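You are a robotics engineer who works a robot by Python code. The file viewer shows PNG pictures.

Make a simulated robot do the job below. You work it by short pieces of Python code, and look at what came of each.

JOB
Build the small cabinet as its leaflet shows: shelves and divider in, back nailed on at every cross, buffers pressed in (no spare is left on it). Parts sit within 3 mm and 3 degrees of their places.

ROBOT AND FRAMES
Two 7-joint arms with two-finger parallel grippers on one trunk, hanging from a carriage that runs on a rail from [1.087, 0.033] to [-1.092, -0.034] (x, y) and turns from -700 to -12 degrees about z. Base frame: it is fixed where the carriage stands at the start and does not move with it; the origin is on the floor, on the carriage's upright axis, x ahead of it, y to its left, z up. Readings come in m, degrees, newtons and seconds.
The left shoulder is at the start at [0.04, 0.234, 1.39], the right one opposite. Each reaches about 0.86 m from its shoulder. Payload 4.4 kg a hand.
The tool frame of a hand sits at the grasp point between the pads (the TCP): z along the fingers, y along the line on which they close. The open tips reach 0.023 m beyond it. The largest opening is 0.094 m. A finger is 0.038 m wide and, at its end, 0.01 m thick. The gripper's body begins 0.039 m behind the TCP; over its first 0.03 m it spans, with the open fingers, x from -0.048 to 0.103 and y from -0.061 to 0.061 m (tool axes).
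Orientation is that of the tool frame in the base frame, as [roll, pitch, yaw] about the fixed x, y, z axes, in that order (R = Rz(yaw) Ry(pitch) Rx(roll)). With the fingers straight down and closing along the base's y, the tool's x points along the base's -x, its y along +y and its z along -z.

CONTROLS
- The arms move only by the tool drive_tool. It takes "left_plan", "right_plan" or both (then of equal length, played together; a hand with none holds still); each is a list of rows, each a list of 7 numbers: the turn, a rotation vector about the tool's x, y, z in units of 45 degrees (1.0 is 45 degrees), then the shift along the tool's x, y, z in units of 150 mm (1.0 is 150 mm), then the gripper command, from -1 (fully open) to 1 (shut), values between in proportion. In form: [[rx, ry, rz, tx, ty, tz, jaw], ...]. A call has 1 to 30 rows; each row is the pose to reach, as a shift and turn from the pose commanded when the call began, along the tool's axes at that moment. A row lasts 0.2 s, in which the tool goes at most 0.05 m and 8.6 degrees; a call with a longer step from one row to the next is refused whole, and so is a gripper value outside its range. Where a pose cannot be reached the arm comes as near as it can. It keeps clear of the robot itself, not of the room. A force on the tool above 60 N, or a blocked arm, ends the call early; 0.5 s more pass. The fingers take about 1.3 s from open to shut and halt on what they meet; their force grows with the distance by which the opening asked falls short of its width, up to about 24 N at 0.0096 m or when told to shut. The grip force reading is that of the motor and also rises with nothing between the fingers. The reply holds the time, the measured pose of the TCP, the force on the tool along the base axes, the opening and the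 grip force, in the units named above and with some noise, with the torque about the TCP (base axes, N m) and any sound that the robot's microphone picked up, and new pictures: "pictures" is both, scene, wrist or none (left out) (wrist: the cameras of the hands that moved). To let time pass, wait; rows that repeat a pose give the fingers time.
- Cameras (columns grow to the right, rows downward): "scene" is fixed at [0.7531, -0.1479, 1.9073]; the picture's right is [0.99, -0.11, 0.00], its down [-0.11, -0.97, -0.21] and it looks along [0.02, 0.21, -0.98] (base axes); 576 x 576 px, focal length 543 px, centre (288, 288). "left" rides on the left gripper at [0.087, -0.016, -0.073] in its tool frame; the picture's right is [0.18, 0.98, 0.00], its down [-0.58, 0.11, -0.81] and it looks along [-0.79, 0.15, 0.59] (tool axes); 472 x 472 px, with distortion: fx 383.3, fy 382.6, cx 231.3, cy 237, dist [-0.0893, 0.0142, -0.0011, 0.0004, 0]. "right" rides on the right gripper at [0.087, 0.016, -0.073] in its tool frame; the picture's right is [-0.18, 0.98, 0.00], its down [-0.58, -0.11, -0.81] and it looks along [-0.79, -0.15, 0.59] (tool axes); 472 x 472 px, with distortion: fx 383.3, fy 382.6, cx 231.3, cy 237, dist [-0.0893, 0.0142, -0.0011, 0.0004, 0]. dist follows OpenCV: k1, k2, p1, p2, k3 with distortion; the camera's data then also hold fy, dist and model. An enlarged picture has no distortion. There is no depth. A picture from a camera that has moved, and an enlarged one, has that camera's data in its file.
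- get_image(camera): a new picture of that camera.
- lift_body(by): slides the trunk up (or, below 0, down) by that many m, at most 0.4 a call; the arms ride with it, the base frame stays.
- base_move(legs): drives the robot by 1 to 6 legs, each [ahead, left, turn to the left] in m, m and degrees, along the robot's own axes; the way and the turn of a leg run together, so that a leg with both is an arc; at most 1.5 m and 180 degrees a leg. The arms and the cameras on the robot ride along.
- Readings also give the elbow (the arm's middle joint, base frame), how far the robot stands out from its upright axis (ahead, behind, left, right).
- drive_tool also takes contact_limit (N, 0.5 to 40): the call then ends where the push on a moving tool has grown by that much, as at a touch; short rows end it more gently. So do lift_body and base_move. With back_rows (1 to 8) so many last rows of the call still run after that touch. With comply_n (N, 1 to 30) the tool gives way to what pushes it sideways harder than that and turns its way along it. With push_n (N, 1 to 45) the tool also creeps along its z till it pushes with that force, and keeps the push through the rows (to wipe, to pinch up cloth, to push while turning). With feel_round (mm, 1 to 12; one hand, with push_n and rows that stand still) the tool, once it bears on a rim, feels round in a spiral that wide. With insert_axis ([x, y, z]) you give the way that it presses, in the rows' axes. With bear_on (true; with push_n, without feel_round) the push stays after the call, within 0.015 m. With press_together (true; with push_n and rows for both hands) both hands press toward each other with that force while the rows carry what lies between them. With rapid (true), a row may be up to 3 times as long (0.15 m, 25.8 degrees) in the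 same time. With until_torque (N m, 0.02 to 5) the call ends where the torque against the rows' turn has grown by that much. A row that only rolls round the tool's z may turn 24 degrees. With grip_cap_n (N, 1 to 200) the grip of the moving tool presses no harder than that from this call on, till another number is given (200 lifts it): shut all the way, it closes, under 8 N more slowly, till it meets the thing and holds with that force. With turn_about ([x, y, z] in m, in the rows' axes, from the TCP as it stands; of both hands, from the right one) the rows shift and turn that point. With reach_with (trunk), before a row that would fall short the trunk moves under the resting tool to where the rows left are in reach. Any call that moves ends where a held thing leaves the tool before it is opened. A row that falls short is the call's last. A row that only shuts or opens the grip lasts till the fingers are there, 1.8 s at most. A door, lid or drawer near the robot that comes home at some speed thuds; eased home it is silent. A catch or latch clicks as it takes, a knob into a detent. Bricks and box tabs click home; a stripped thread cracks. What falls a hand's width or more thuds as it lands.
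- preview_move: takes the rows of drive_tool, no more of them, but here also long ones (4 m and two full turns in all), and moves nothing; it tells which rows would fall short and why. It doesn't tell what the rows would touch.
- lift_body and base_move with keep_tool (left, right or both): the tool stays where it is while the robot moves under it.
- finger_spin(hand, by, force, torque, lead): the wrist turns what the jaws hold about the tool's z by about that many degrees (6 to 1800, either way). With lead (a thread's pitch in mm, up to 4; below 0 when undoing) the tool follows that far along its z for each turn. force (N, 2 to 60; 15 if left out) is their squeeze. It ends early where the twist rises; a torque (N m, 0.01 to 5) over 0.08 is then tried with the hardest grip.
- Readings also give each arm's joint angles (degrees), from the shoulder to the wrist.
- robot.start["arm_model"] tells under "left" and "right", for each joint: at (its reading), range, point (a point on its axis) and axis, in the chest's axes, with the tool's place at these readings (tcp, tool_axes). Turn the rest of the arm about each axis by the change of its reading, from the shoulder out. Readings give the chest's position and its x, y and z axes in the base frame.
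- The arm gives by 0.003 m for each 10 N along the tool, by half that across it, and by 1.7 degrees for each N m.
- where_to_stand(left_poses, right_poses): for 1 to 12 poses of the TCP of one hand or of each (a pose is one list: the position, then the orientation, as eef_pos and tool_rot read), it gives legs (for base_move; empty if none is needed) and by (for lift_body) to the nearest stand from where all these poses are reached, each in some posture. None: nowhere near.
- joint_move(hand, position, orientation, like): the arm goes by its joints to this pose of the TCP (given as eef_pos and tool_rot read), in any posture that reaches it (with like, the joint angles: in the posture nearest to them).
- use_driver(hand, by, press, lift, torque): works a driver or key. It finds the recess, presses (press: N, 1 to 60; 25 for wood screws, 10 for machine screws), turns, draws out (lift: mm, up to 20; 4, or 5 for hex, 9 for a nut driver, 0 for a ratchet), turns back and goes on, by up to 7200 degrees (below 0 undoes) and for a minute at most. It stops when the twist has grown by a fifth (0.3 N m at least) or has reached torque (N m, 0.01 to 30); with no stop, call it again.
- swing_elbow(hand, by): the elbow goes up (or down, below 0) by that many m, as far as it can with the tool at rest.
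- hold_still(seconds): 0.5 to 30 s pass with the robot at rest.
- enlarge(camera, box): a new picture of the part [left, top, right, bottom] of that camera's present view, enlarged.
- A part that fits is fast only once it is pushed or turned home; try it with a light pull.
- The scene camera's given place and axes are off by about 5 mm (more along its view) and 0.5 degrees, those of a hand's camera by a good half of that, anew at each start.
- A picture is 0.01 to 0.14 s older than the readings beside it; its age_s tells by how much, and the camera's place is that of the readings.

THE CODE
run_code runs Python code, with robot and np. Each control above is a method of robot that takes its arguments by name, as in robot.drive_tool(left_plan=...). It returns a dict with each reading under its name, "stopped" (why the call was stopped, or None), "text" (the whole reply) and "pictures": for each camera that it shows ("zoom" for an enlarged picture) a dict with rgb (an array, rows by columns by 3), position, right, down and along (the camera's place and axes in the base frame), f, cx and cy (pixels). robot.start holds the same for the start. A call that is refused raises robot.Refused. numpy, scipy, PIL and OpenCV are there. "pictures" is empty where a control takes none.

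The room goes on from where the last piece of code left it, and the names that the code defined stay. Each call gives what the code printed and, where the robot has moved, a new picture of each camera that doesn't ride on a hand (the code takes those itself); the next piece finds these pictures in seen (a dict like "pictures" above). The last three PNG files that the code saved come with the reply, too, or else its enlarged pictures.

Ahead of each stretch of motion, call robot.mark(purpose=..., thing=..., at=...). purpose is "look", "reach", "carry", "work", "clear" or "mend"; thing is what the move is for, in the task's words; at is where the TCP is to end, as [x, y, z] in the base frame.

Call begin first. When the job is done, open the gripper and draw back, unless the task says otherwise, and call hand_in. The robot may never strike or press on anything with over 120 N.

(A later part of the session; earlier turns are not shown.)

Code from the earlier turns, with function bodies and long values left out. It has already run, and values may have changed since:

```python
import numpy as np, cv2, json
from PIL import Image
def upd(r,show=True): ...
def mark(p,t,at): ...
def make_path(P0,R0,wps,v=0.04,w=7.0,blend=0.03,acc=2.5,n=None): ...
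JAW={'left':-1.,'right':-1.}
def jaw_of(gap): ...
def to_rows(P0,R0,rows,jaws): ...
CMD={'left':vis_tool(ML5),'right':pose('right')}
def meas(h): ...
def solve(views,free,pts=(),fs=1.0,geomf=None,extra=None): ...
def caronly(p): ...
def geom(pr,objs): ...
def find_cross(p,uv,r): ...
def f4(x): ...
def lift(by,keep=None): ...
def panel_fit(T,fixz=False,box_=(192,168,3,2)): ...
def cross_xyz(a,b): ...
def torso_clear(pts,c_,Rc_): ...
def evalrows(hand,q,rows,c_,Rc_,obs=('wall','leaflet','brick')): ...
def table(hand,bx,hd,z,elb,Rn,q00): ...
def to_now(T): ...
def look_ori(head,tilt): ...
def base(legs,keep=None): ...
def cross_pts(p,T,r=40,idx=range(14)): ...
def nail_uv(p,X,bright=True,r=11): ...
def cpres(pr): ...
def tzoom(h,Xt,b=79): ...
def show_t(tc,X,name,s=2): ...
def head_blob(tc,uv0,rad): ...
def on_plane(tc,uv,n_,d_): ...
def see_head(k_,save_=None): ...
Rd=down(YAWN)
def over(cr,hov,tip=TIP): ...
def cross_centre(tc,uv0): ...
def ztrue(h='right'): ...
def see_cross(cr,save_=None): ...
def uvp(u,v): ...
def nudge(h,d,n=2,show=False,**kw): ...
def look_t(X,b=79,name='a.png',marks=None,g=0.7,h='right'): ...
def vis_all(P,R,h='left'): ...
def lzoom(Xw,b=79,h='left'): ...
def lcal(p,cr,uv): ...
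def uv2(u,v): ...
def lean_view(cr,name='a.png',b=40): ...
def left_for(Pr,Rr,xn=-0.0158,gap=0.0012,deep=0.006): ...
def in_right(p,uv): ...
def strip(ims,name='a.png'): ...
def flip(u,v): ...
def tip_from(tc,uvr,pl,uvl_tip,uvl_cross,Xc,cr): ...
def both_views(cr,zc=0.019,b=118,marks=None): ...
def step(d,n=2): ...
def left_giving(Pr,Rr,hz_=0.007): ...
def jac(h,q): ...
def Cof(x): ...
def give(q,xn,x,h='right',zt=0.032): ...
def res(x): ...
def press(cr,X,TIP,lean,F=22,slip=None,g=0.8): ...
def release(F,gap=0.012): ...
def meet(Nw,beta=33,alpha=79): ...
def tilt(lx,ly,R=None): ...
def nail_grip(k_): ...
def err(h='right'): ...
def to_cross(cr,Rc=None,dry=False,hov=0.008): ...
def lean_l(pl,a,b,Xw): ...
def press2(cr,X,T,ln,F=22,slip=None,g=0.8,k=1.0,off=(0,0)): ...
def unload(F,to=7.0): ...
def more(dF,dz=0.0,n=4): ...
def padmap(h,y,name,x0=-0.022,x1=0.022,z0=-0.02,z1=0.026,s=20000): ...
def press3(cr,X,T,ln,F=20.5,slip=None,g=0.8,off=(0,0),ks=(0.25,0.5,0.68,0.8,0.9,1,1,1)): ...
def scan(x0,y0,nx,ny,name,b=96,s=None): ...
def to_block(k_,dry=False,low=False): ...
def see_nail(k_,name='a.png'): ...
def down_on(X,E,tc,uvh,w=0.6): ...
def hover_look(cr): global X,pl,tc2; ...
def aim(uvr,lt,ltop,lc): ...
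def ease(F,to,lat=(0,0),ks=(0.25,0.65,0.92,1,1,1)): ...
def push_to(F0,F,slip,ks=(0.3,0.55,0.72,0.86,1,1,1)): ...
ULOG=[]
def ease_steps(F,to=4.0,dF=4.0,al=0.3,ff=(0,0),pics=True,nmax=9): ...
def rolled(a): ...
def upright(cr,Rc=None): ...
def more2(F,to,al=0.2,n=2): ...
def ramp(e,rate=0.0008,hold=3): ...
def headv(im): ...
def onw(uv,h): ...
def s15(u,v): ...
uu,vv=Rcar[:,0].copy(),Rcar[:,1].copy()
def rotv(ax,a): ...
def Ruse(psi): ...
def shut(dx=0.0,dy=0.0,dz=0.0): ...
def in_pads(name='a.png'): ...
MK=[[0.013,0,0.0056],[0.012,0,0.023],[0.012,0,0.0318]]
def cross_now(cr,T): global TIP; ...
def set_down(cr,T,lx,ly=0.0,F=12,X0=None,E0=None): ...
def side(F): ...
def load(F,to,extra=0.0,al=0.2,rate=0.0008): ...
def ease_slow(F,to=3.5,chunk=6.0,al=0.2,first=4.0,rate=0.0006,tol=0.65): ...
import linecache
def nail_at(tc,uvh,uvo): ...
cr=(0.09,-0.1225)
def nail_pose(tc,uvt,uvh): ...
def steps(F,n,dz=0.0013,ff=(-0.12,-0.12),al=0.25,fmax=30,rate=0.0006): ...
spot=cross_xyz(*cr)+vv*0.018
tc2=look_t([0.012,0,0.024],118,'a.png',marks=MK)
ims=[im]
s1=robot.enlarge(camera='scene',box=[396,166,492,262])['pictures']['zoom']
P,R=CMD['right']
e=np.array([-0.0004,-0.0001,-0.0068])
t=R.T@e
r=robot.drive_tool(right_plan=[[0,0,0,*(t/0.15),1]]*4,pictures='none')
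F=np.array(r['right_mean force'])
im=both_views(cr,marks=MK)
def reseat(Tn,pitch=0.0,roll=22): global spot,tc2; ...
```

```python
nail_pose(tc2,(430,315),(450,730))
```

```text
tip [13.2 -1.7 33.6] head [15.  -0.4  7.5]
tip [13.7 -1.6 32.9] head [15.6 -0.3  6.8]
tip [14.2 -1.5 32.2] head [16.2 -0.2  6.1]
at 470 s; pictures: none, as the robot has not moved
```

```python
r=robot.drive_tool(right_plan=[[0,0,0,0,0,0,1]]*2,pictures='none'); upd(r,False); JAW['right']=1.0; print(r['right_finger_gap'])
TIP=np.array([0.0137,-0.0005,0.033]); upright(cr); hover_look(cr)
```

```text
0.0019
err [ 0.2 -0.2  0.6] 0.0019
cross in tool [14.4  0.1 39.6] expected [13.7 -1.2 39.6] score 0.82
at 472 s; pictures: scene, b.png, a.png
```

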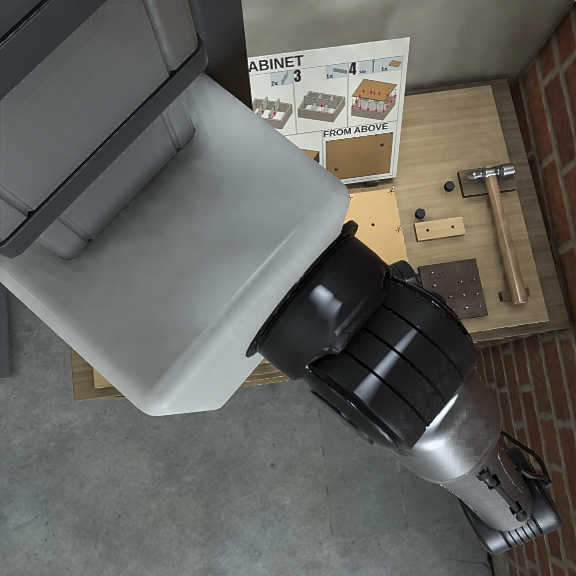

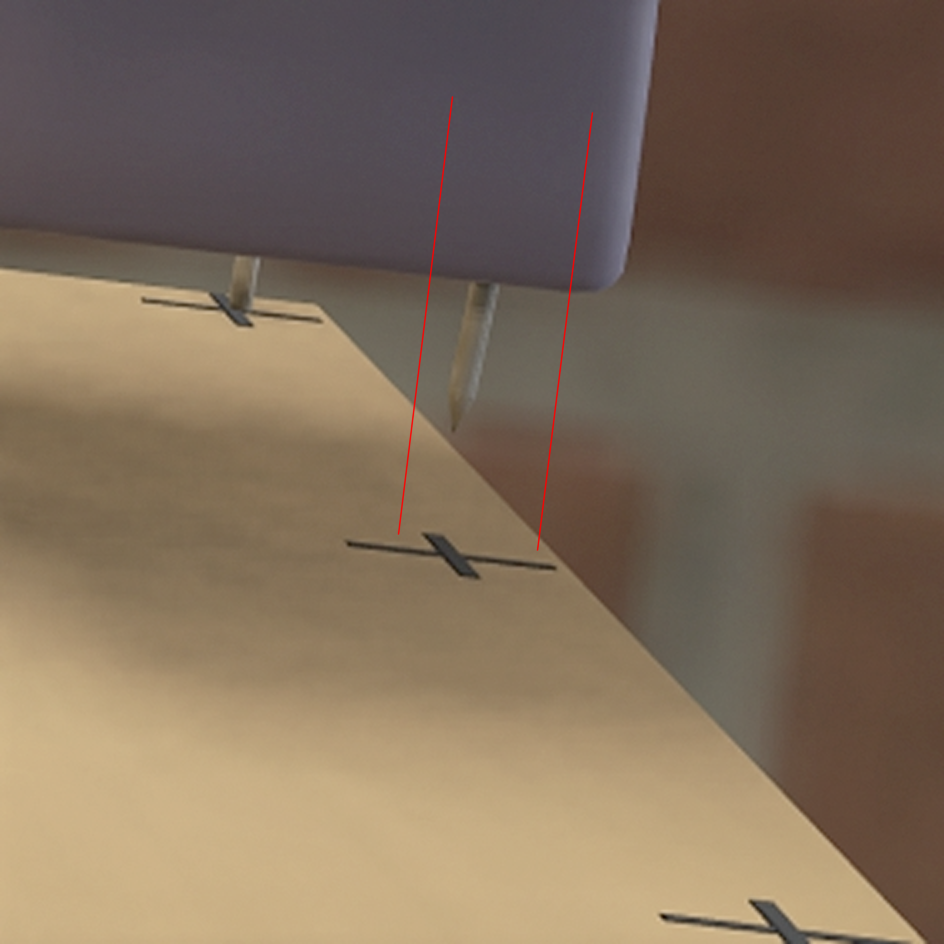

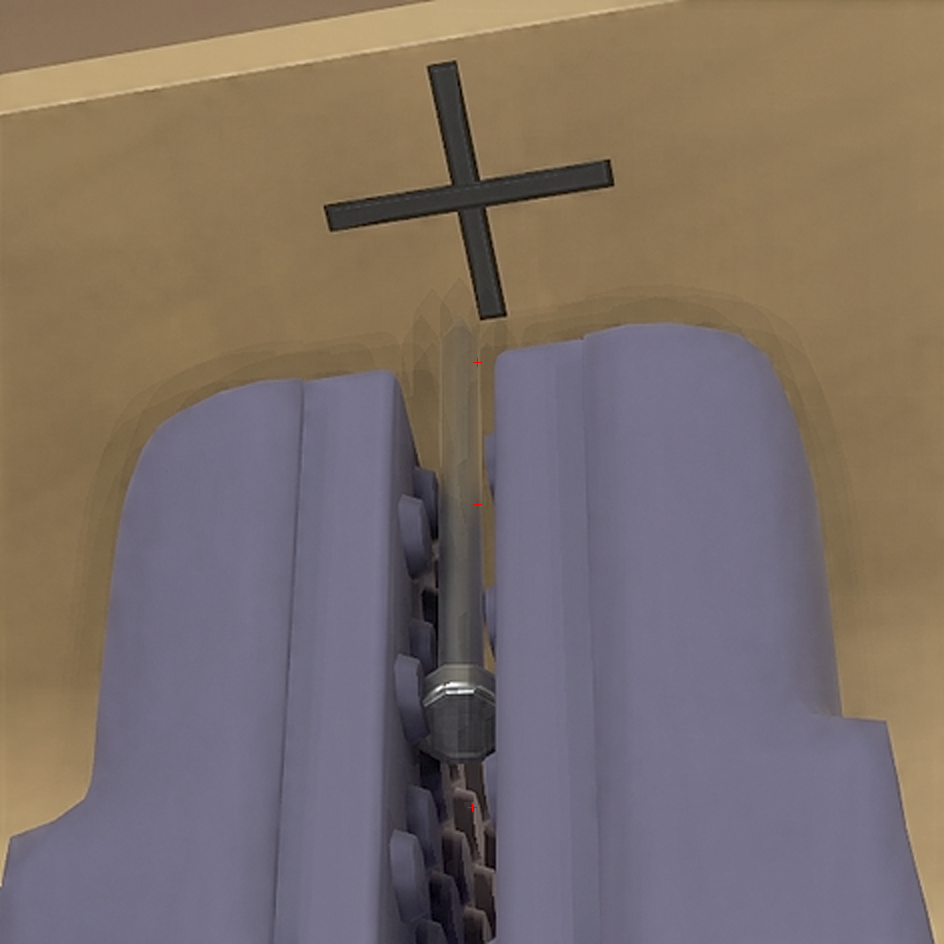

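```python
T_,lx=aim((460,315),(453,432),(485,283),(451,555))
print('head',((T_-0.0262*np.array([np.sin(lx),0,np.cos(lx)]))*1000).round(1))
F,im=set_down(cr,T_,lx-np.radians(3.5),np.radians(-0.5),F=11); ims=[im]; strip(ims); pl=lean_view(cr,'b.png',30)
```

```text
tip [13.74 -0.39 32.47] cross [14.36  0.07 39.59] lean -4.9
head [16.  -0.4  6.4]
near: cross-tip [-0.6  0.4  3.6] err [-0.   0.6 -0.7] 0.79 [-0.6, 0.2, 0.3]
down F [ 0.04 -1.1  11.57] gv [0.05 0.07 0.35] head 524
at 475 s; pictures: scene, a.png, b.png
```

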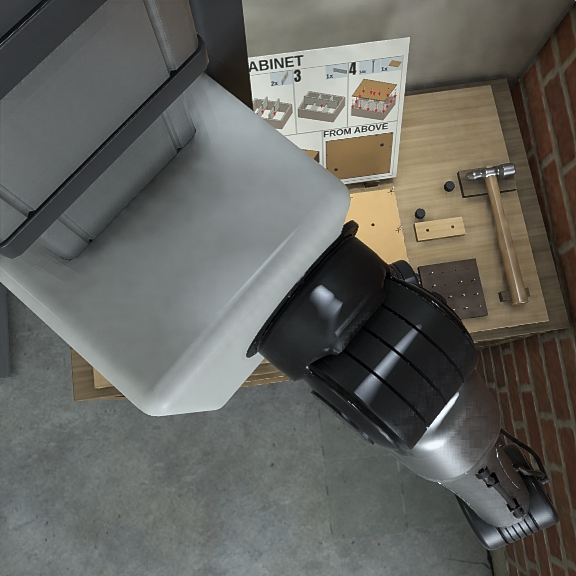

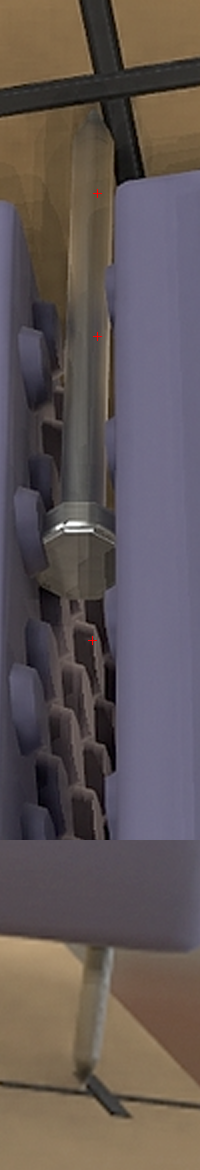

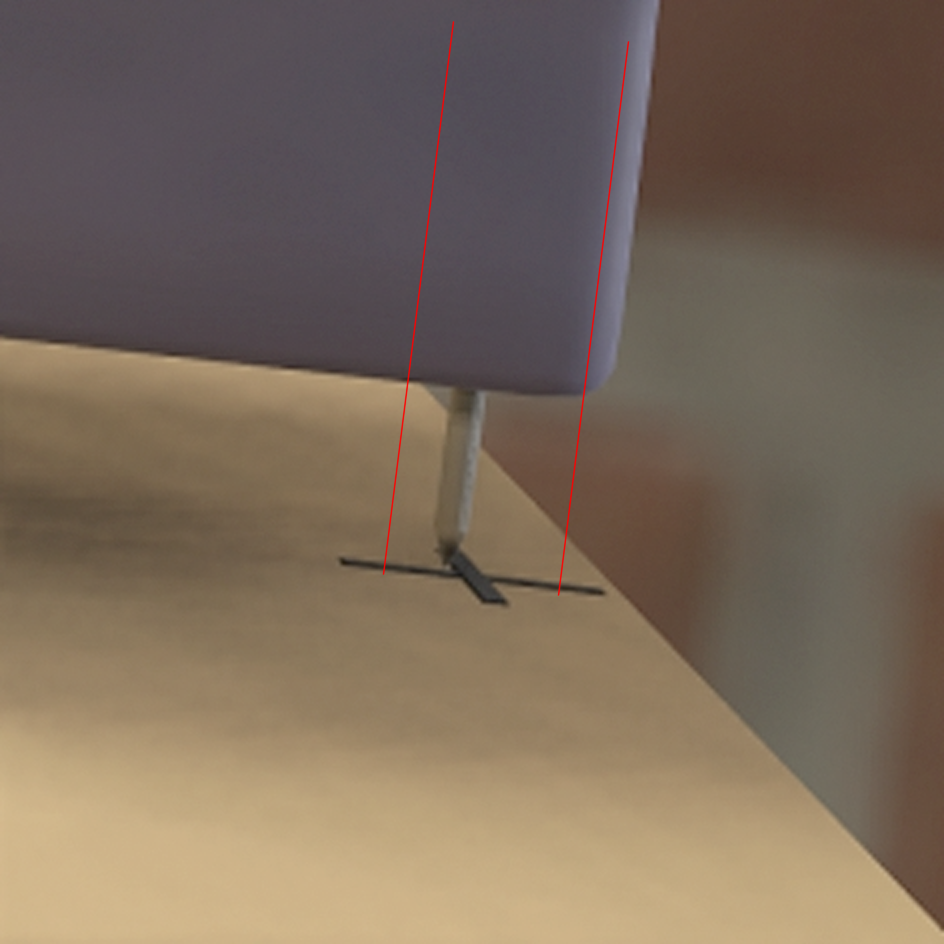

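```python
def jab(e,n=4):
    P,R=CMD['right']; t=R.T@e
    r=robot.drive_tool(right_plan=[[0,0,0,*(t/0.15),1]]*n,pictures='none'); upd(r,False); CMD['right']=(P+e,R)
    F=np.array(r['right_mean force']); im=both_views(cr,marks=MK); ims.append(im); ULOG.append((cr,e,F,'jab'))
    print('jab',(e*1000).round(2),'F',F,r['right_contact_force'],'T',r['right_wrist_torque'],'z',r['right_eef_pos'][2],'head',headv(im),r['right_finger_gap']); return F
F=jab(np.array([-0.0002,-0.0003,-0.0045])); strip(ims[-2:]); pl=lean_view(cr,'b.png',30)
```

```text
jab [-0.2 -0.3 -4.5] F [-0.24  0.84 15.15] [0.1, 1.7, 15.8] T [-0.22, -0.03, 0.03] z 0.9158 head 590 0.0019
at 476 s; pictures: scene, a.png, b.png
```

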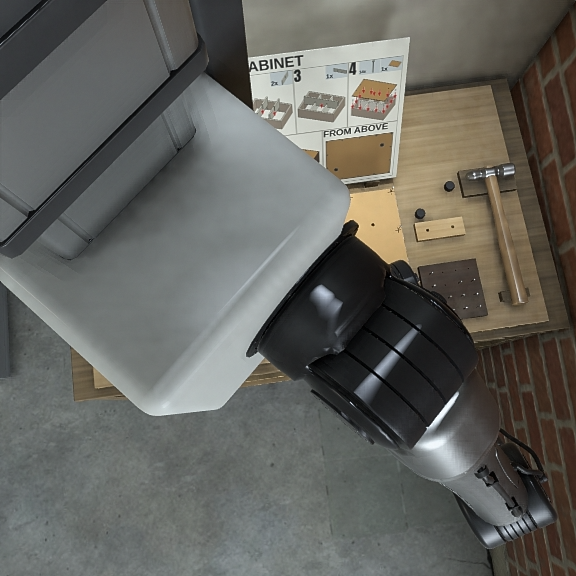

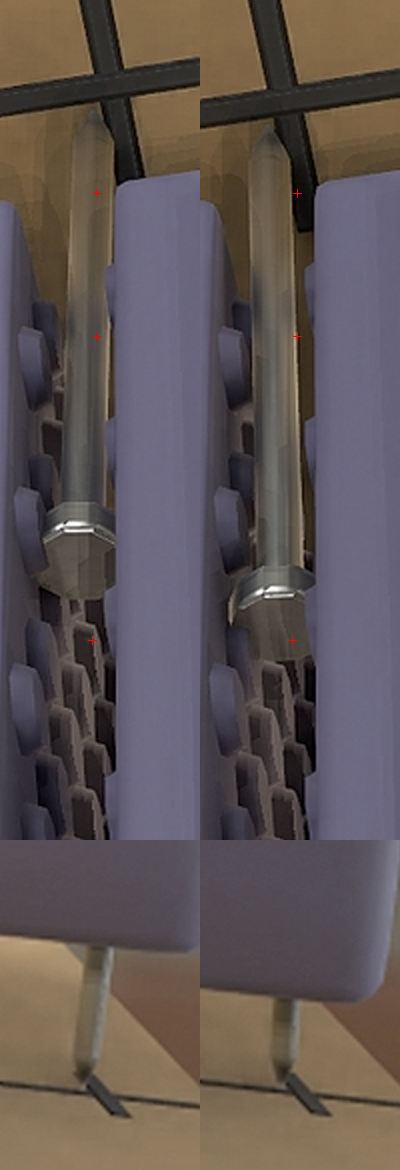

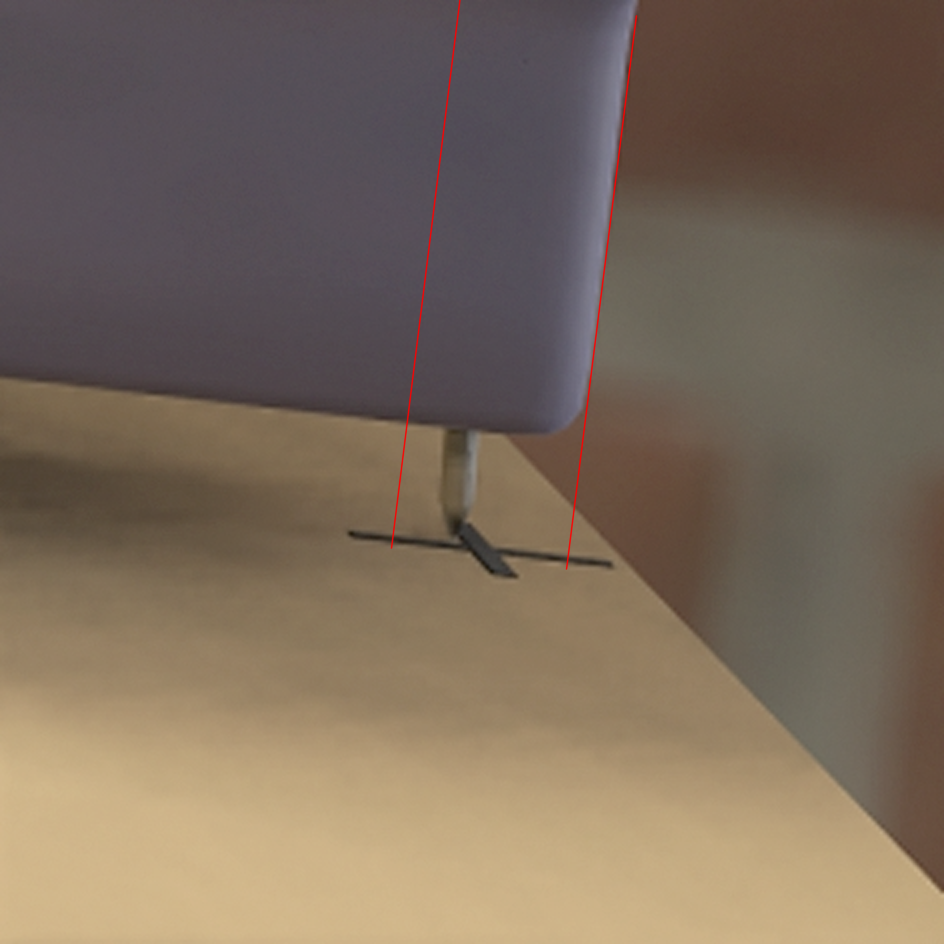

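```python
import os
ps=sorted(os.listdir('pics')); print(len(ps),ps[:5],ps[-12:])
im=Image.open('pics/'+[p for p in ps if 'zoom' in p][-1]); print(im.size,im.info)
```

```text
3070 ['000_left.json', '000_left.png', '000_right.json', '000_right.png', '000_scene.json'] ['992_right.json', '992_right.png', '994_scene.json', '994_scene.png', '996_right.json', '996_right.png', '997_right.json', '997_right.png', '998_zoom.json', '998_zoom.png', '999_scene.json', '999_scene.png']
(472, 472) {}
at 476 s; pictures: none, as the robot has not moved
```

```python
import json
zs=sorted([p for p in ps if p.endswith('zoom.json')],key=lambda s:int(s.split('_')[0]))
print(len(zs)); print(json.load(open('pics/'+zs[-3])))
ZJ=[(int(p.split('_')[0]),json.load(open('pics/'+p))) for p in zs]
from collections import Counter
print(Counter((round(j.get('f',0)),round(j.get('cx',0)),round(j.get('cy',0))) for n,j in ZJ).most_common(12))
```

```text
853
{'position': [0.9161, -0.08, 0.9874], 'right': [-0.9883, 0.153, -0.0019], 'down': [0.089, 0.5855, 0.8057], 'along': [0.1244, 0.7961, -0.5923], 'f': 1501.3, 'cx': 233.3, 'cy': 605.3, 'age_s': 0.042}
[((1501, 233, 605), 79), ((1040, 672, 688), 38), ((1084, 222, 696), 38), ((1037, -226, 687), 38), ((1084, 680, 271), 38), ((1134, 222, 272), 38), ((1080, -234, 271), 38), ((1495, 233, 648), 14), ((1506, 233, 570), 12), ((4497, 734, 625), 12), ((1500, 233, 613), 11), ((4308, -846, 1700), 11)]
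at 476 s; pictures: none, as the robot has not moved
```

```python
BV=[(n,j) for n,j in ZJ if (round(j['f']),round(j['cx']),round(j['cy']))==(1501,233,605)]
def crop(n,j):
    a=np.array(Image.open(f'pics/{n:03d}_zoom.png').convert('RGB')); a=np.clip((a/255.)**0.8*255,0,255).astype(np.uint8)
    a=cv2.resize(a,None,fx=2,fy=2,interpolation=cv2.INTER_CUBIC)[80:920,380:580]; hv=headv(a); a=a[40:800,30:140].copy()
    cv2.putText(a,str(n),(2,14),0,0.5,(255,255,255),1); cv2.putText(a,str(hv),(2,30),0,0.5,(255,255,0),1); cv2.putText(a,'%.3f'%j['position'][1],(2,46),0,0.4,(0,255,255),1); cv2.putText(a,'%.4f'%j['position'][2],(2,60),0,0.4,(0,255,255),1); return a
cs=[crop(n,j) for n,j in BV]
for i,nm in enumerate(['a.png','b.png','c.png']): Image.fromarray(np.hstack(cs[i*14:(i+1)*14])).save(nm)
```

```text
at 476 s; pictures: a.png, b.png, c.png
```

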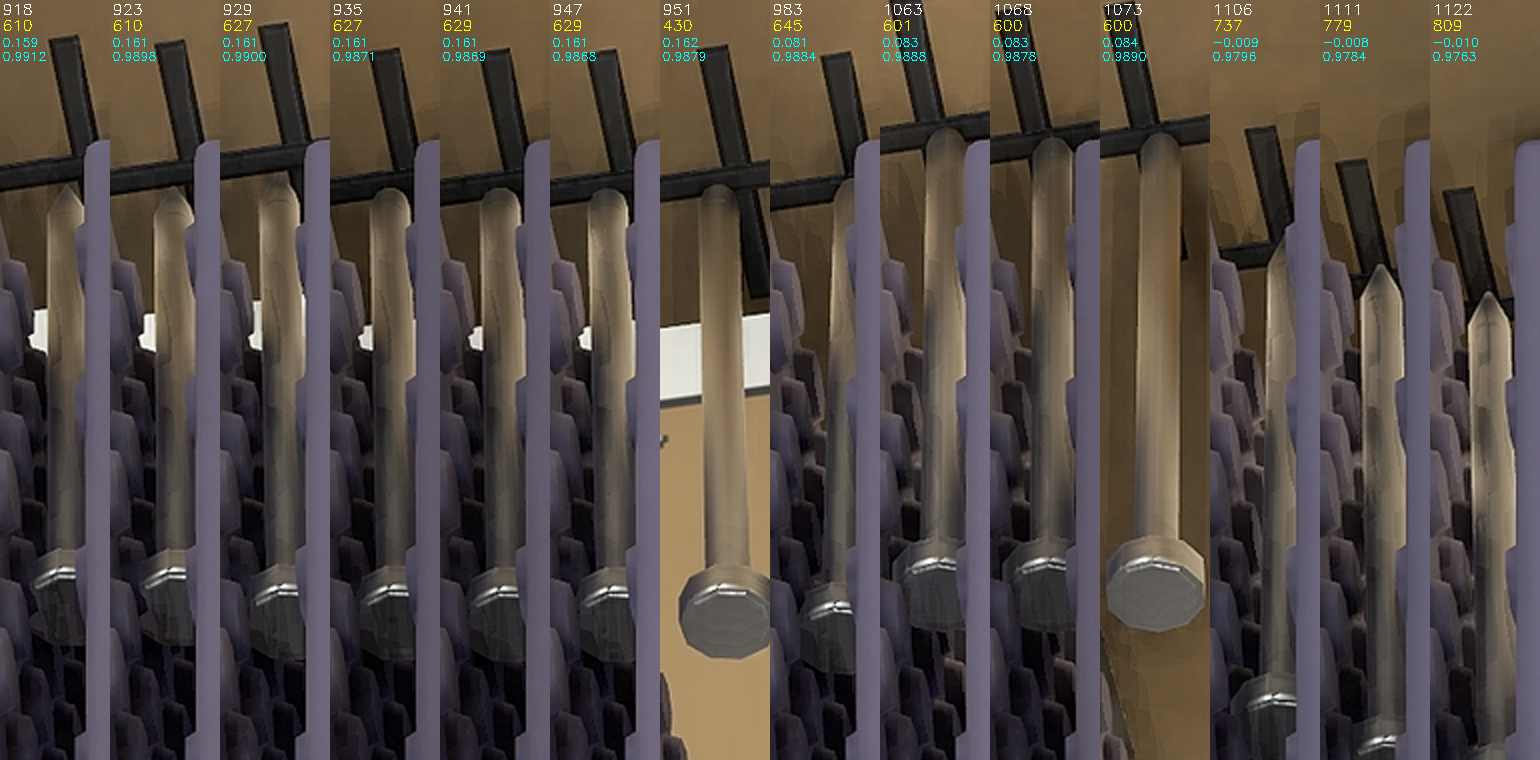

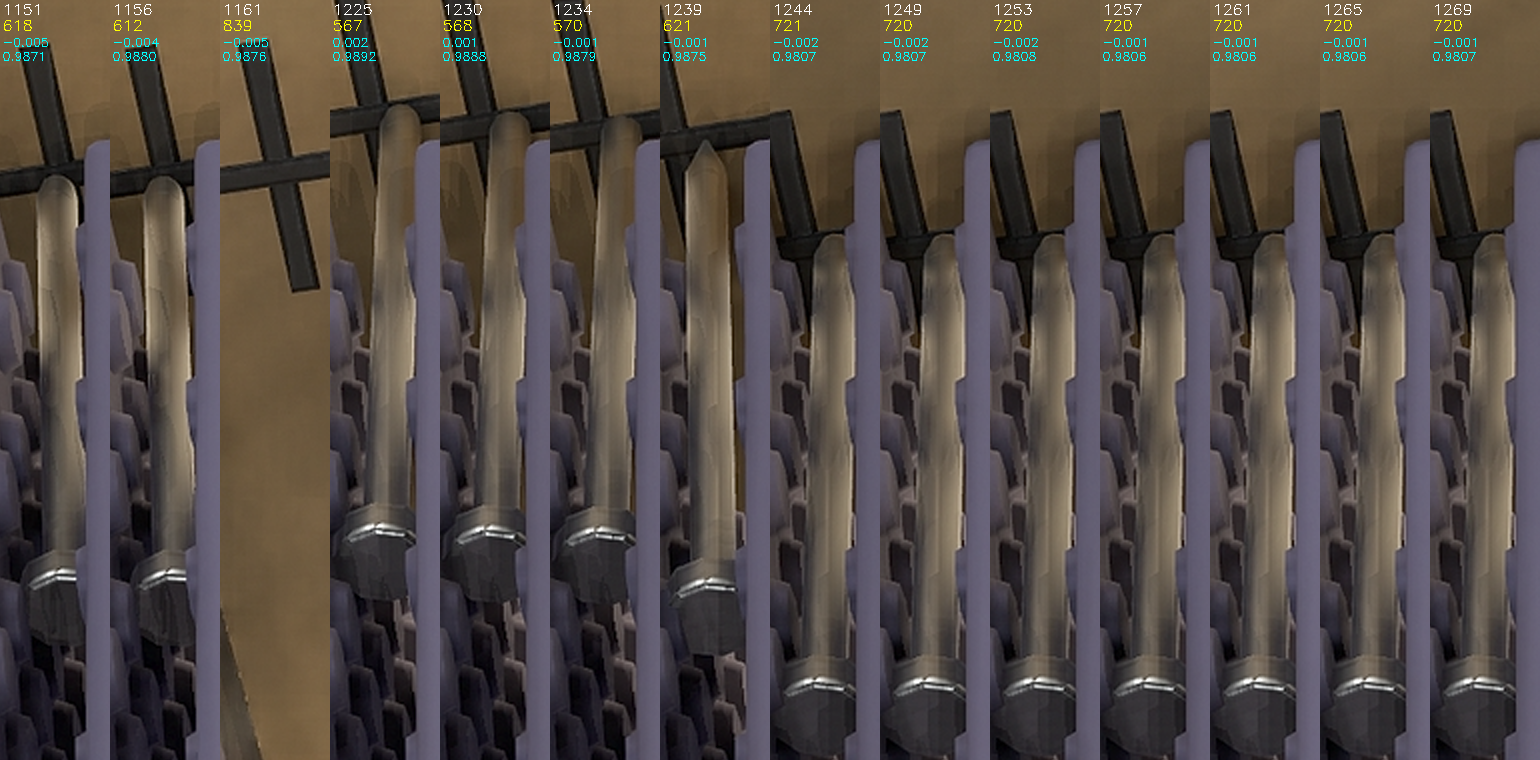

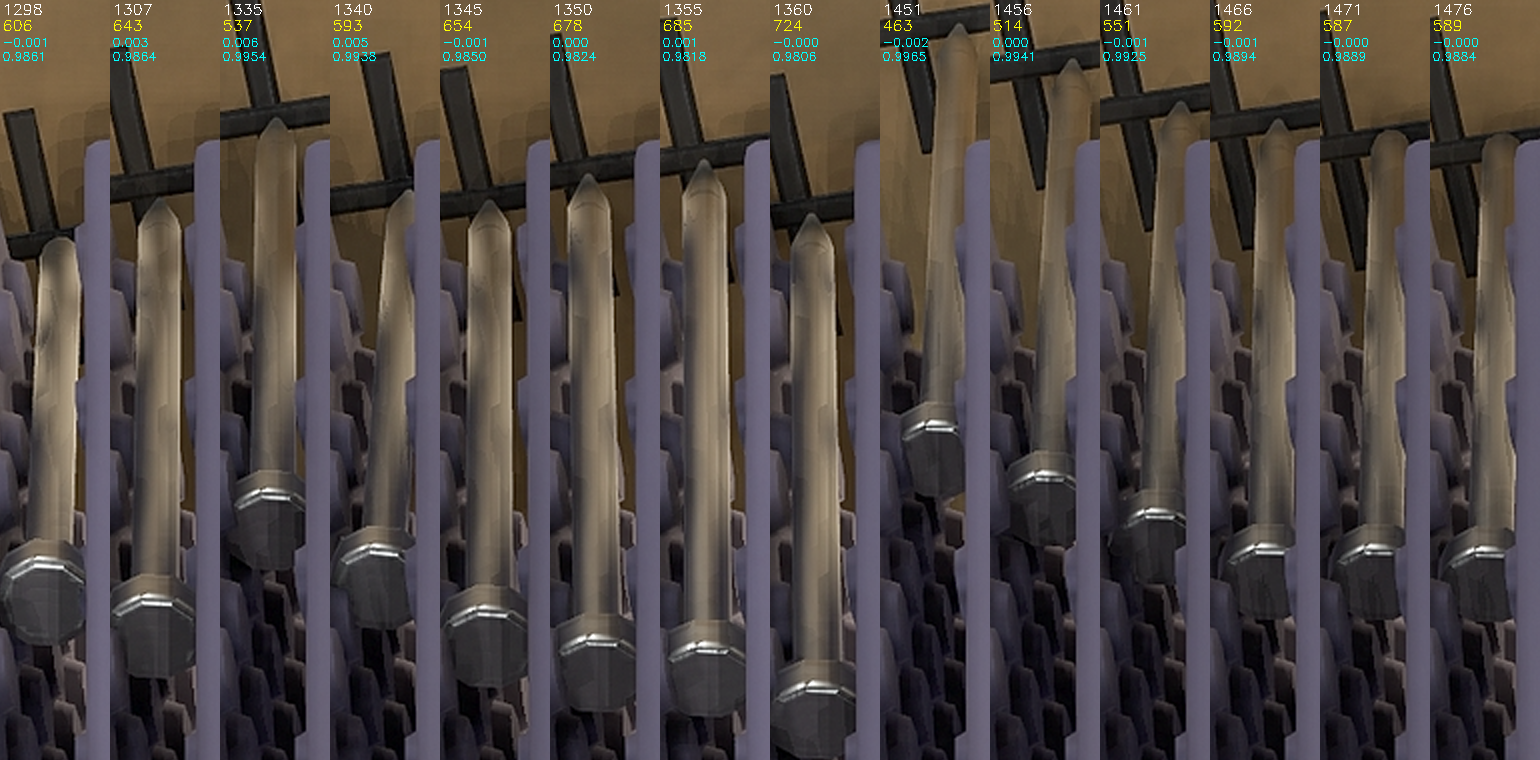

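```python
P,R=CMD['right']; mark('mend','nail',P+[0,-0.0064,0.004])
e=np.array([0.0002,-0.0062,0.0018])
r=robot.drive_tool(right_plan=[[0,0,0,*(R.T@(e*k_)/0.15),1] for k_ in ([0.5,0.1,0.9],[1,0.35,1],[1,0.65,1],[1,0.9,1],[1,1,1],[1,1,1],[1,1,1])],pictures='none'); upd(r,False); CMD['right']=(P+e,R)
print(r['right_mean force']); ims.append(both_views(cr,marks=MK)); strip(ims[-2:]); print(headv(ims[-1])); pl=lean_view(cr,'b.png',30)
```

```text
[1.04, -0.02, 7.45]
599
at 477 s; pictures: scene, a.png, b.png
```

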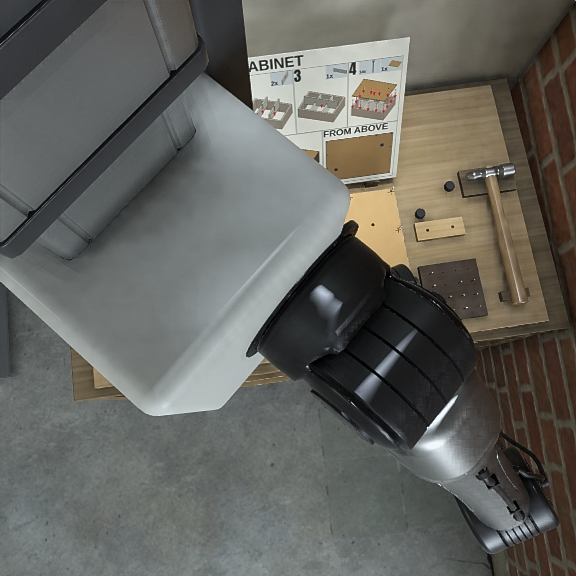

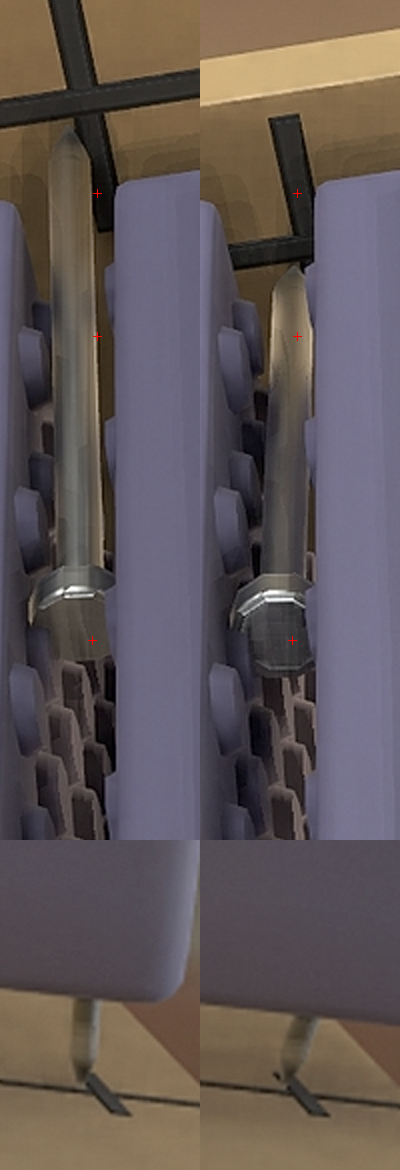

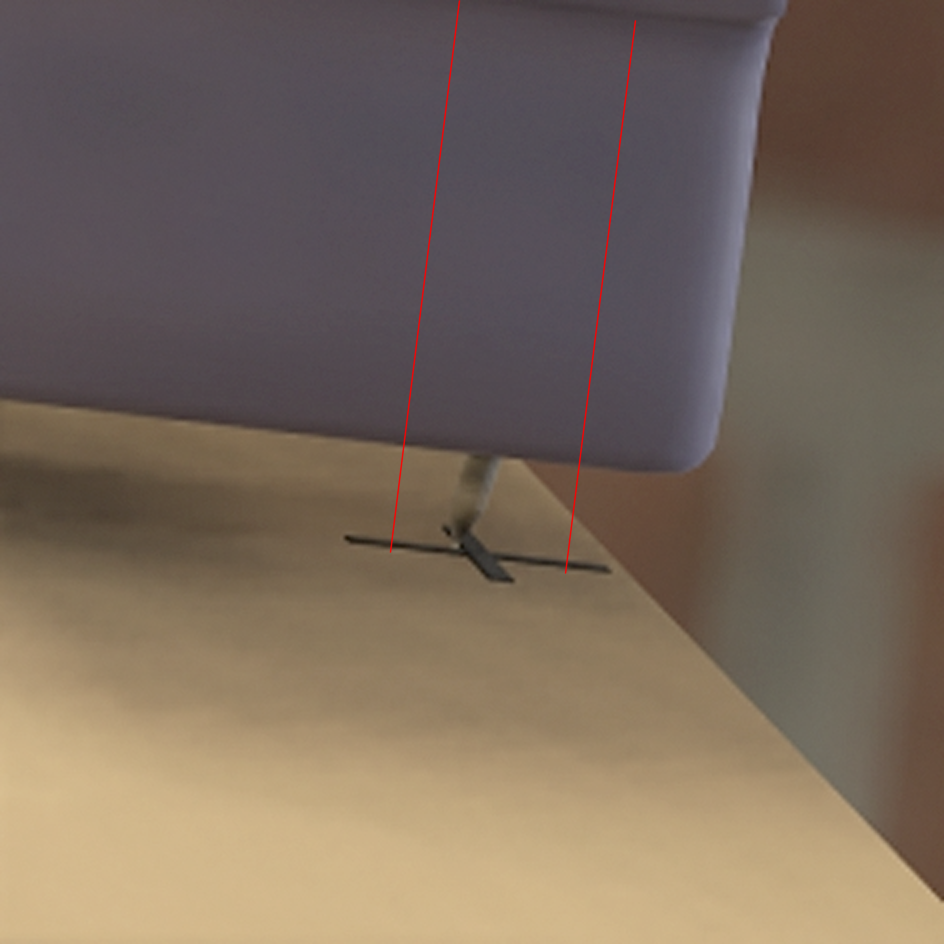

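```python
reseat(np.array([0.0098,-0.001,0.0354]),-11.0,20)
```

```text
err [ 1.1 -0.9  0.7] height error -0.8 [-0.2, 0.7, 0.1] None
at 480 s; pictures: scene, a.png, b.png
```

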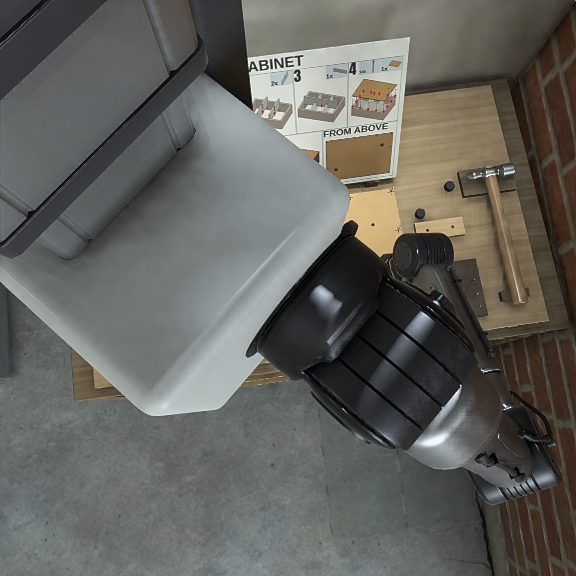

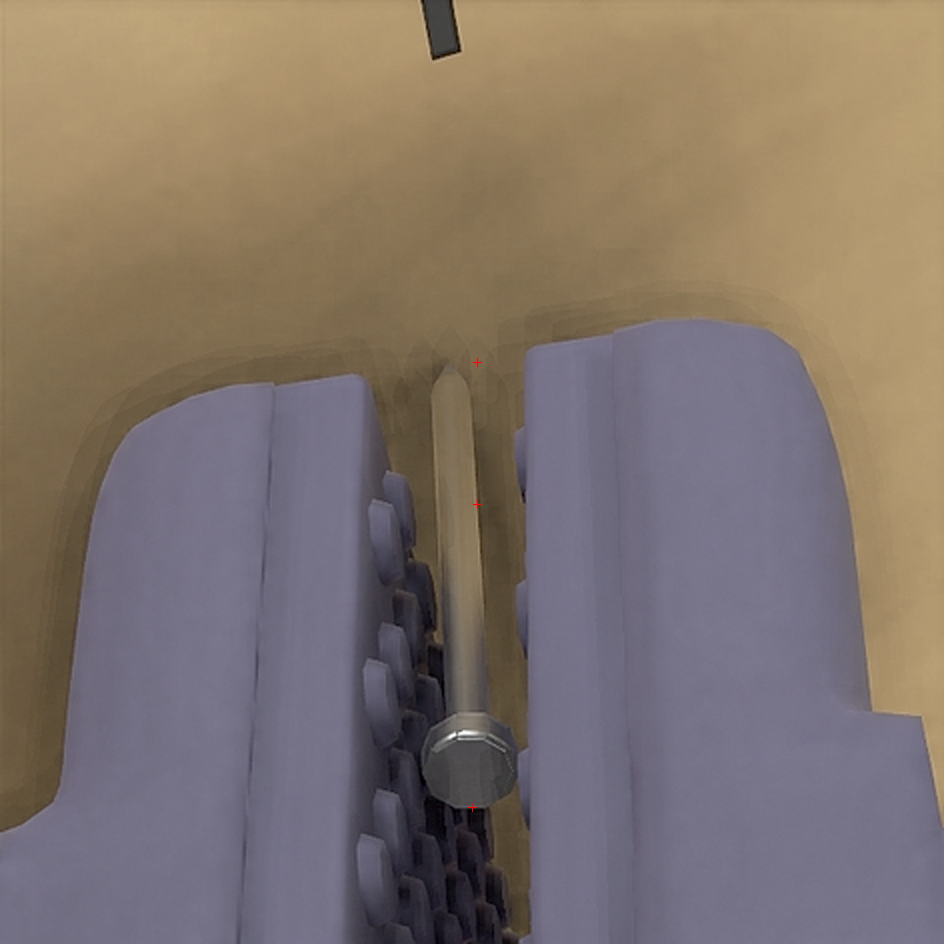

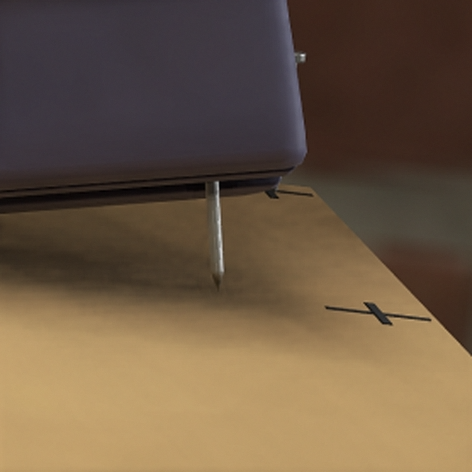

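```python
nail_pose(tc2,(450,358),(469,771))
r=robot.drive_tool(right_plan=[[0,0,0,0,0,0,1]]*2,pictures='none'); upd(r,False); JAW['right']=1.0; print(r['right_finger_gap'])
TIP=np.array([0.0103,-0.0005,0.0347]); upright(cr); hover_look(cr)
```

```text
tip [ 9.4 -1.6 36. ] head [10.7 -0.5  9.8]
tip [ 9.8 -1.6 35.3] head [11.3 -0.4  9.2]
tip [10.3 -1.5 34.7] head [11.9 -0.3  8.6]
0.0021
err [1.6 1.5 1.1] 0.0021
cross in tool [10.3 -0.4 40.9] expected [10.3 -1.2 40.9] score 0.82
at 483 s; pictures: scene, b.png, a.png
```

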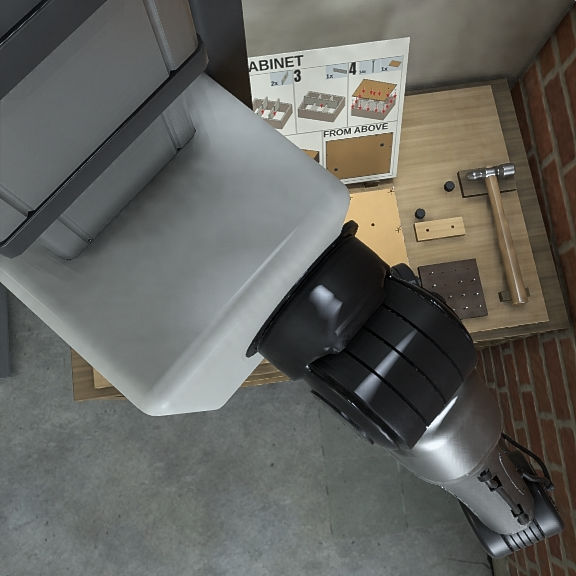

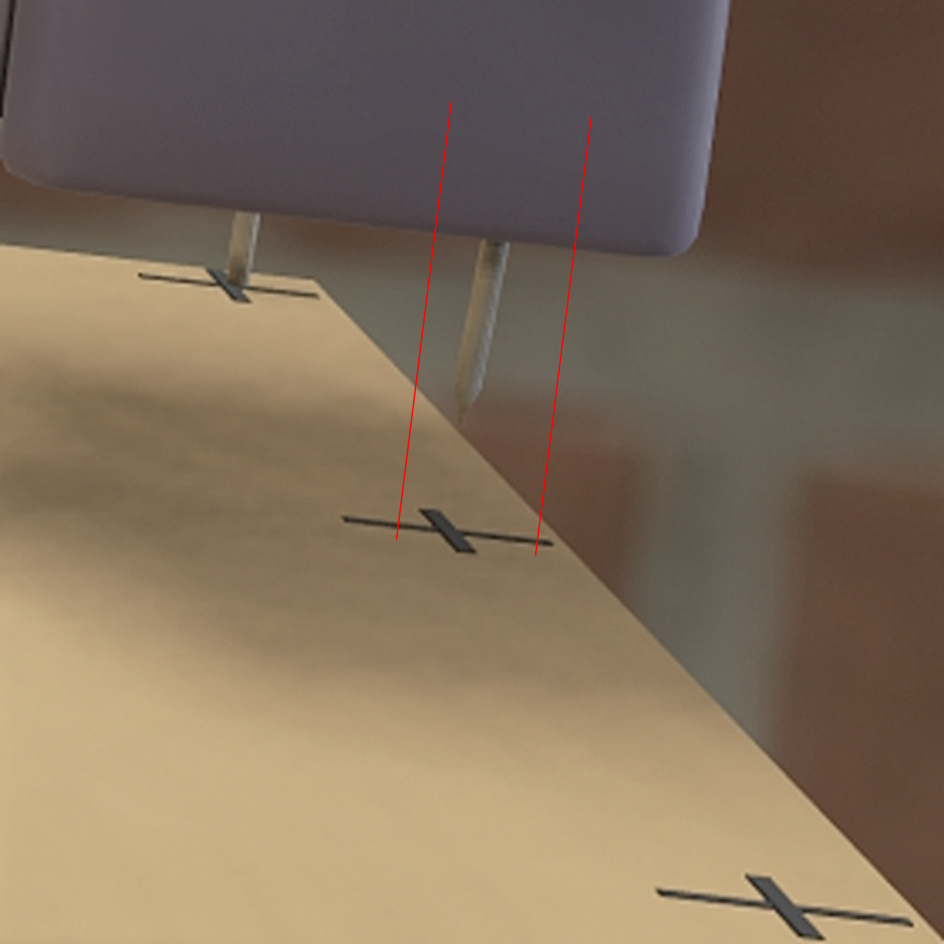

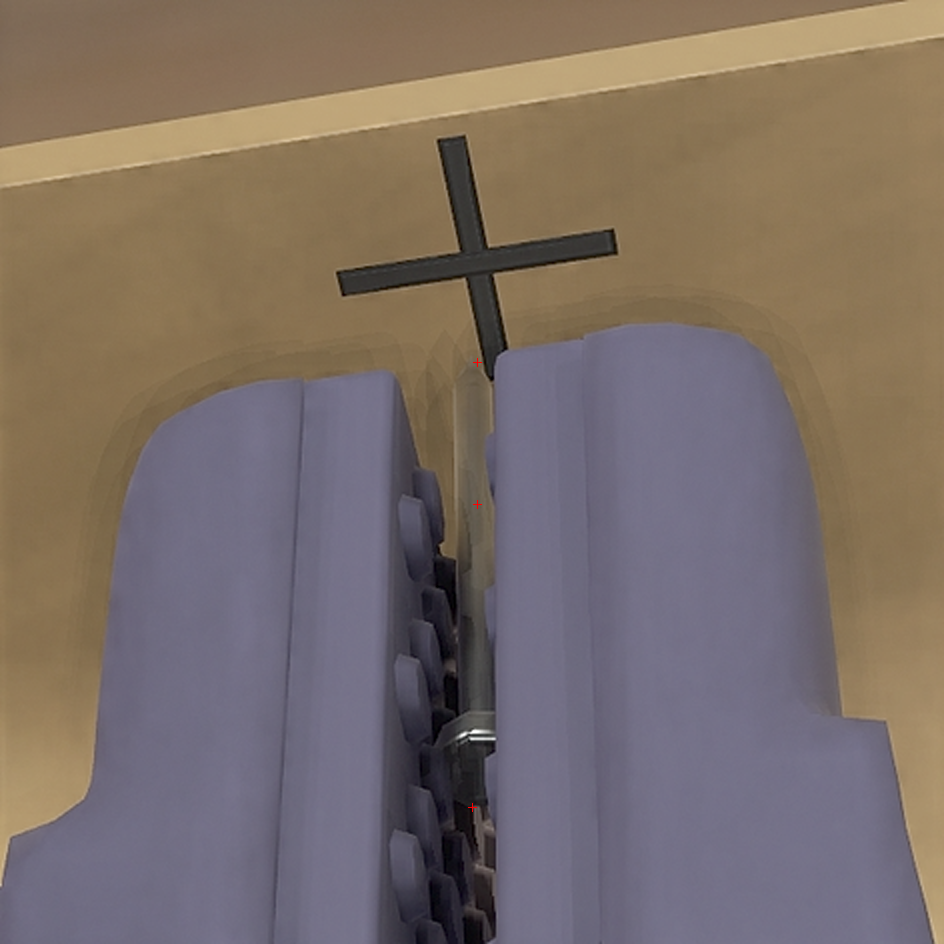

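```python
T_,lx=aim((471,358),(461,424),(495,242),(447,531))
HD=T_-0.0257*np.array([np.sin(lx),0,np.cos(lx)]); print('head',(HD*1000).round(1))
F,im=set_down(cr,T_,0.0,0.0,F=9); ims=[im]
def geo(lam,p,hd):
    R=rotv(uu,p)@Rd; return 0.0257*(-vv*np.sin(np.radians(lam))+np.array([0,0,np.cos(np.radians(lam))]))-R@hd,R
def swing(a,b,hd,extra=np.zeros(3),n=6):
    P,R=CMD['right']; g0=geo(*a,hd)[0]; rows=[]
    for s in list((1-np.cos(np.pi*np.arange(1,n+1)/n))/2)+[1,1,1]:
        g,Ri=geo(a[0]+(b[0]-a[0])*s,a[1]+(b[1]-a[1])*s,hd); rows.append((P+g-g0+extra*s,Ri,0))
    r=robot.drive_tool(right_plan=to_rows(P,R,rows,[1.0]*len(rows)),pictures='none'); upd(r,False); CMD['right']=rows[-1][:2]
    F=np.array(r['right_mean force']); ims.append(both_views(cr,marks=MK)); print('F',F,'head',headv(ims[-1])); return F
mark('mend','nail',CMD['right'][0]+[0,-0.006,-0.002])
F=swing((-np.degrees(lx),0),(18,-10),HD,np.array([0,-0.0008,0])); strip(ims); pl=lean_view(cr,'b.png',30)
```

```text
tip [10.31 -0.57 34.54] cross [10.28 -0.35 40.9 ] lean -3.4
head [11.8 -0.6  8.9]
near: cross-tip [-0.   1.1  2.1] err [ 0.8 -1.6  0.8] 0.69 [-0.1, 0.1, -0.1]
down F [0.97 0.75 5.54] gv [0.05 0.07 0.34] head 565 
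F [ 0.42 -0.33  4.8 ] head 567
at 487 s; pictures: scene, a.png, b.png
```

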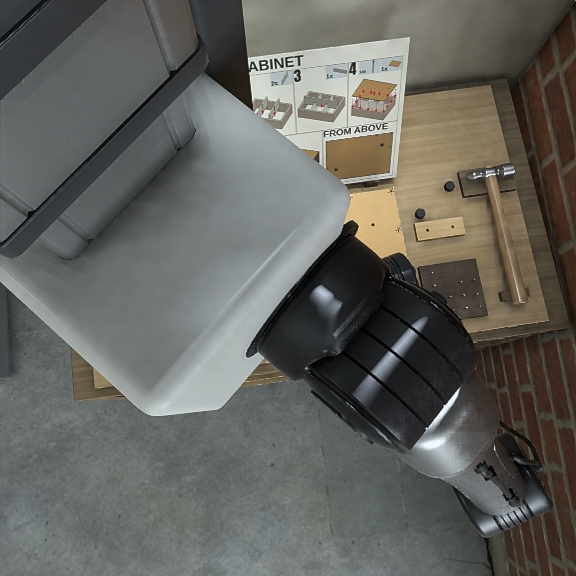

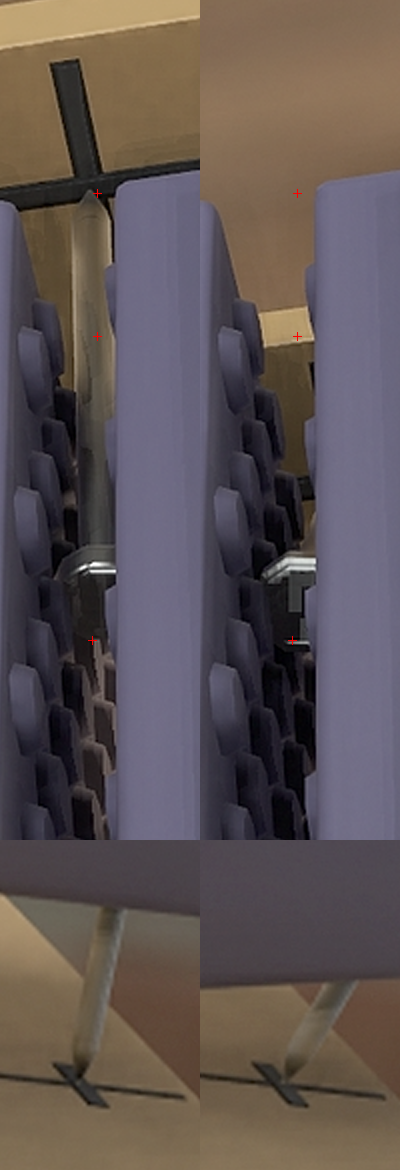

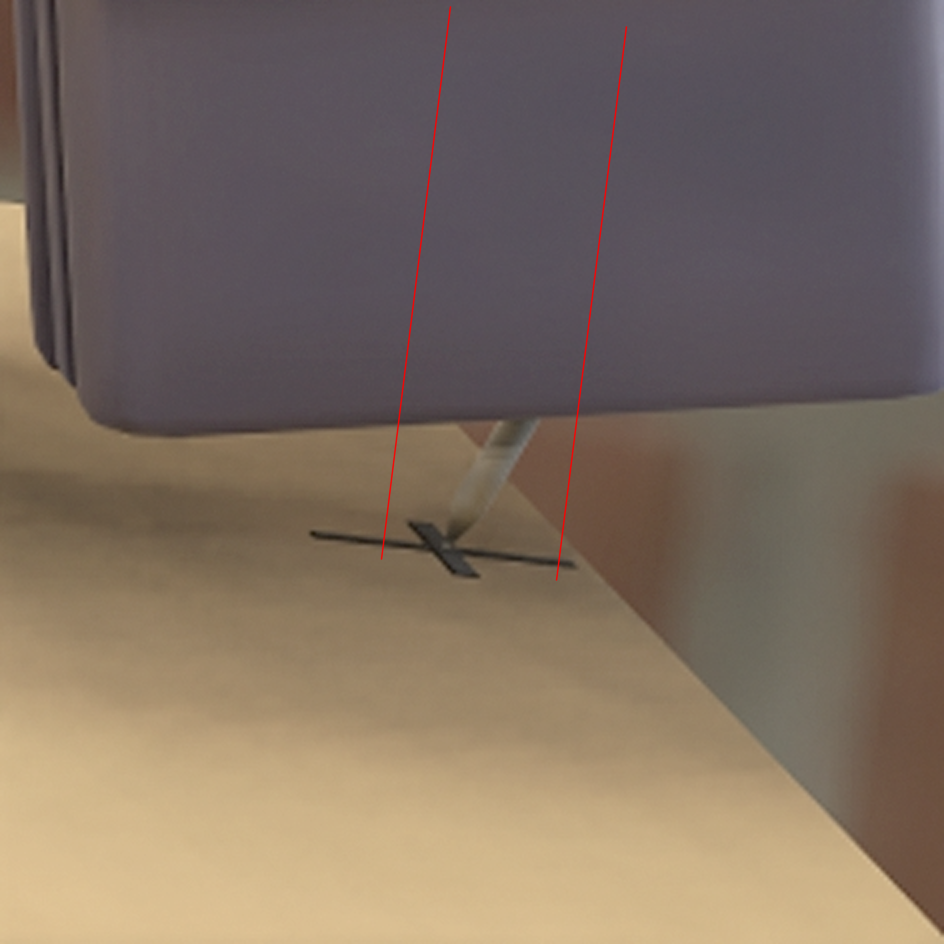

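```python
F=ramp(np.array([-0.0003,0.0019,-0.0052]),rate=0.001); strip(ims); pl=lean_view(cr,'b.png',30)
```

```text
[-0.3  1.9 -5.2] F [ 0.24 -6.83 13.58] T [-0.2, -0.02, -0.02] z 0.9126 head 565
at 489 s; pictures: scene, a.png, b.png
```

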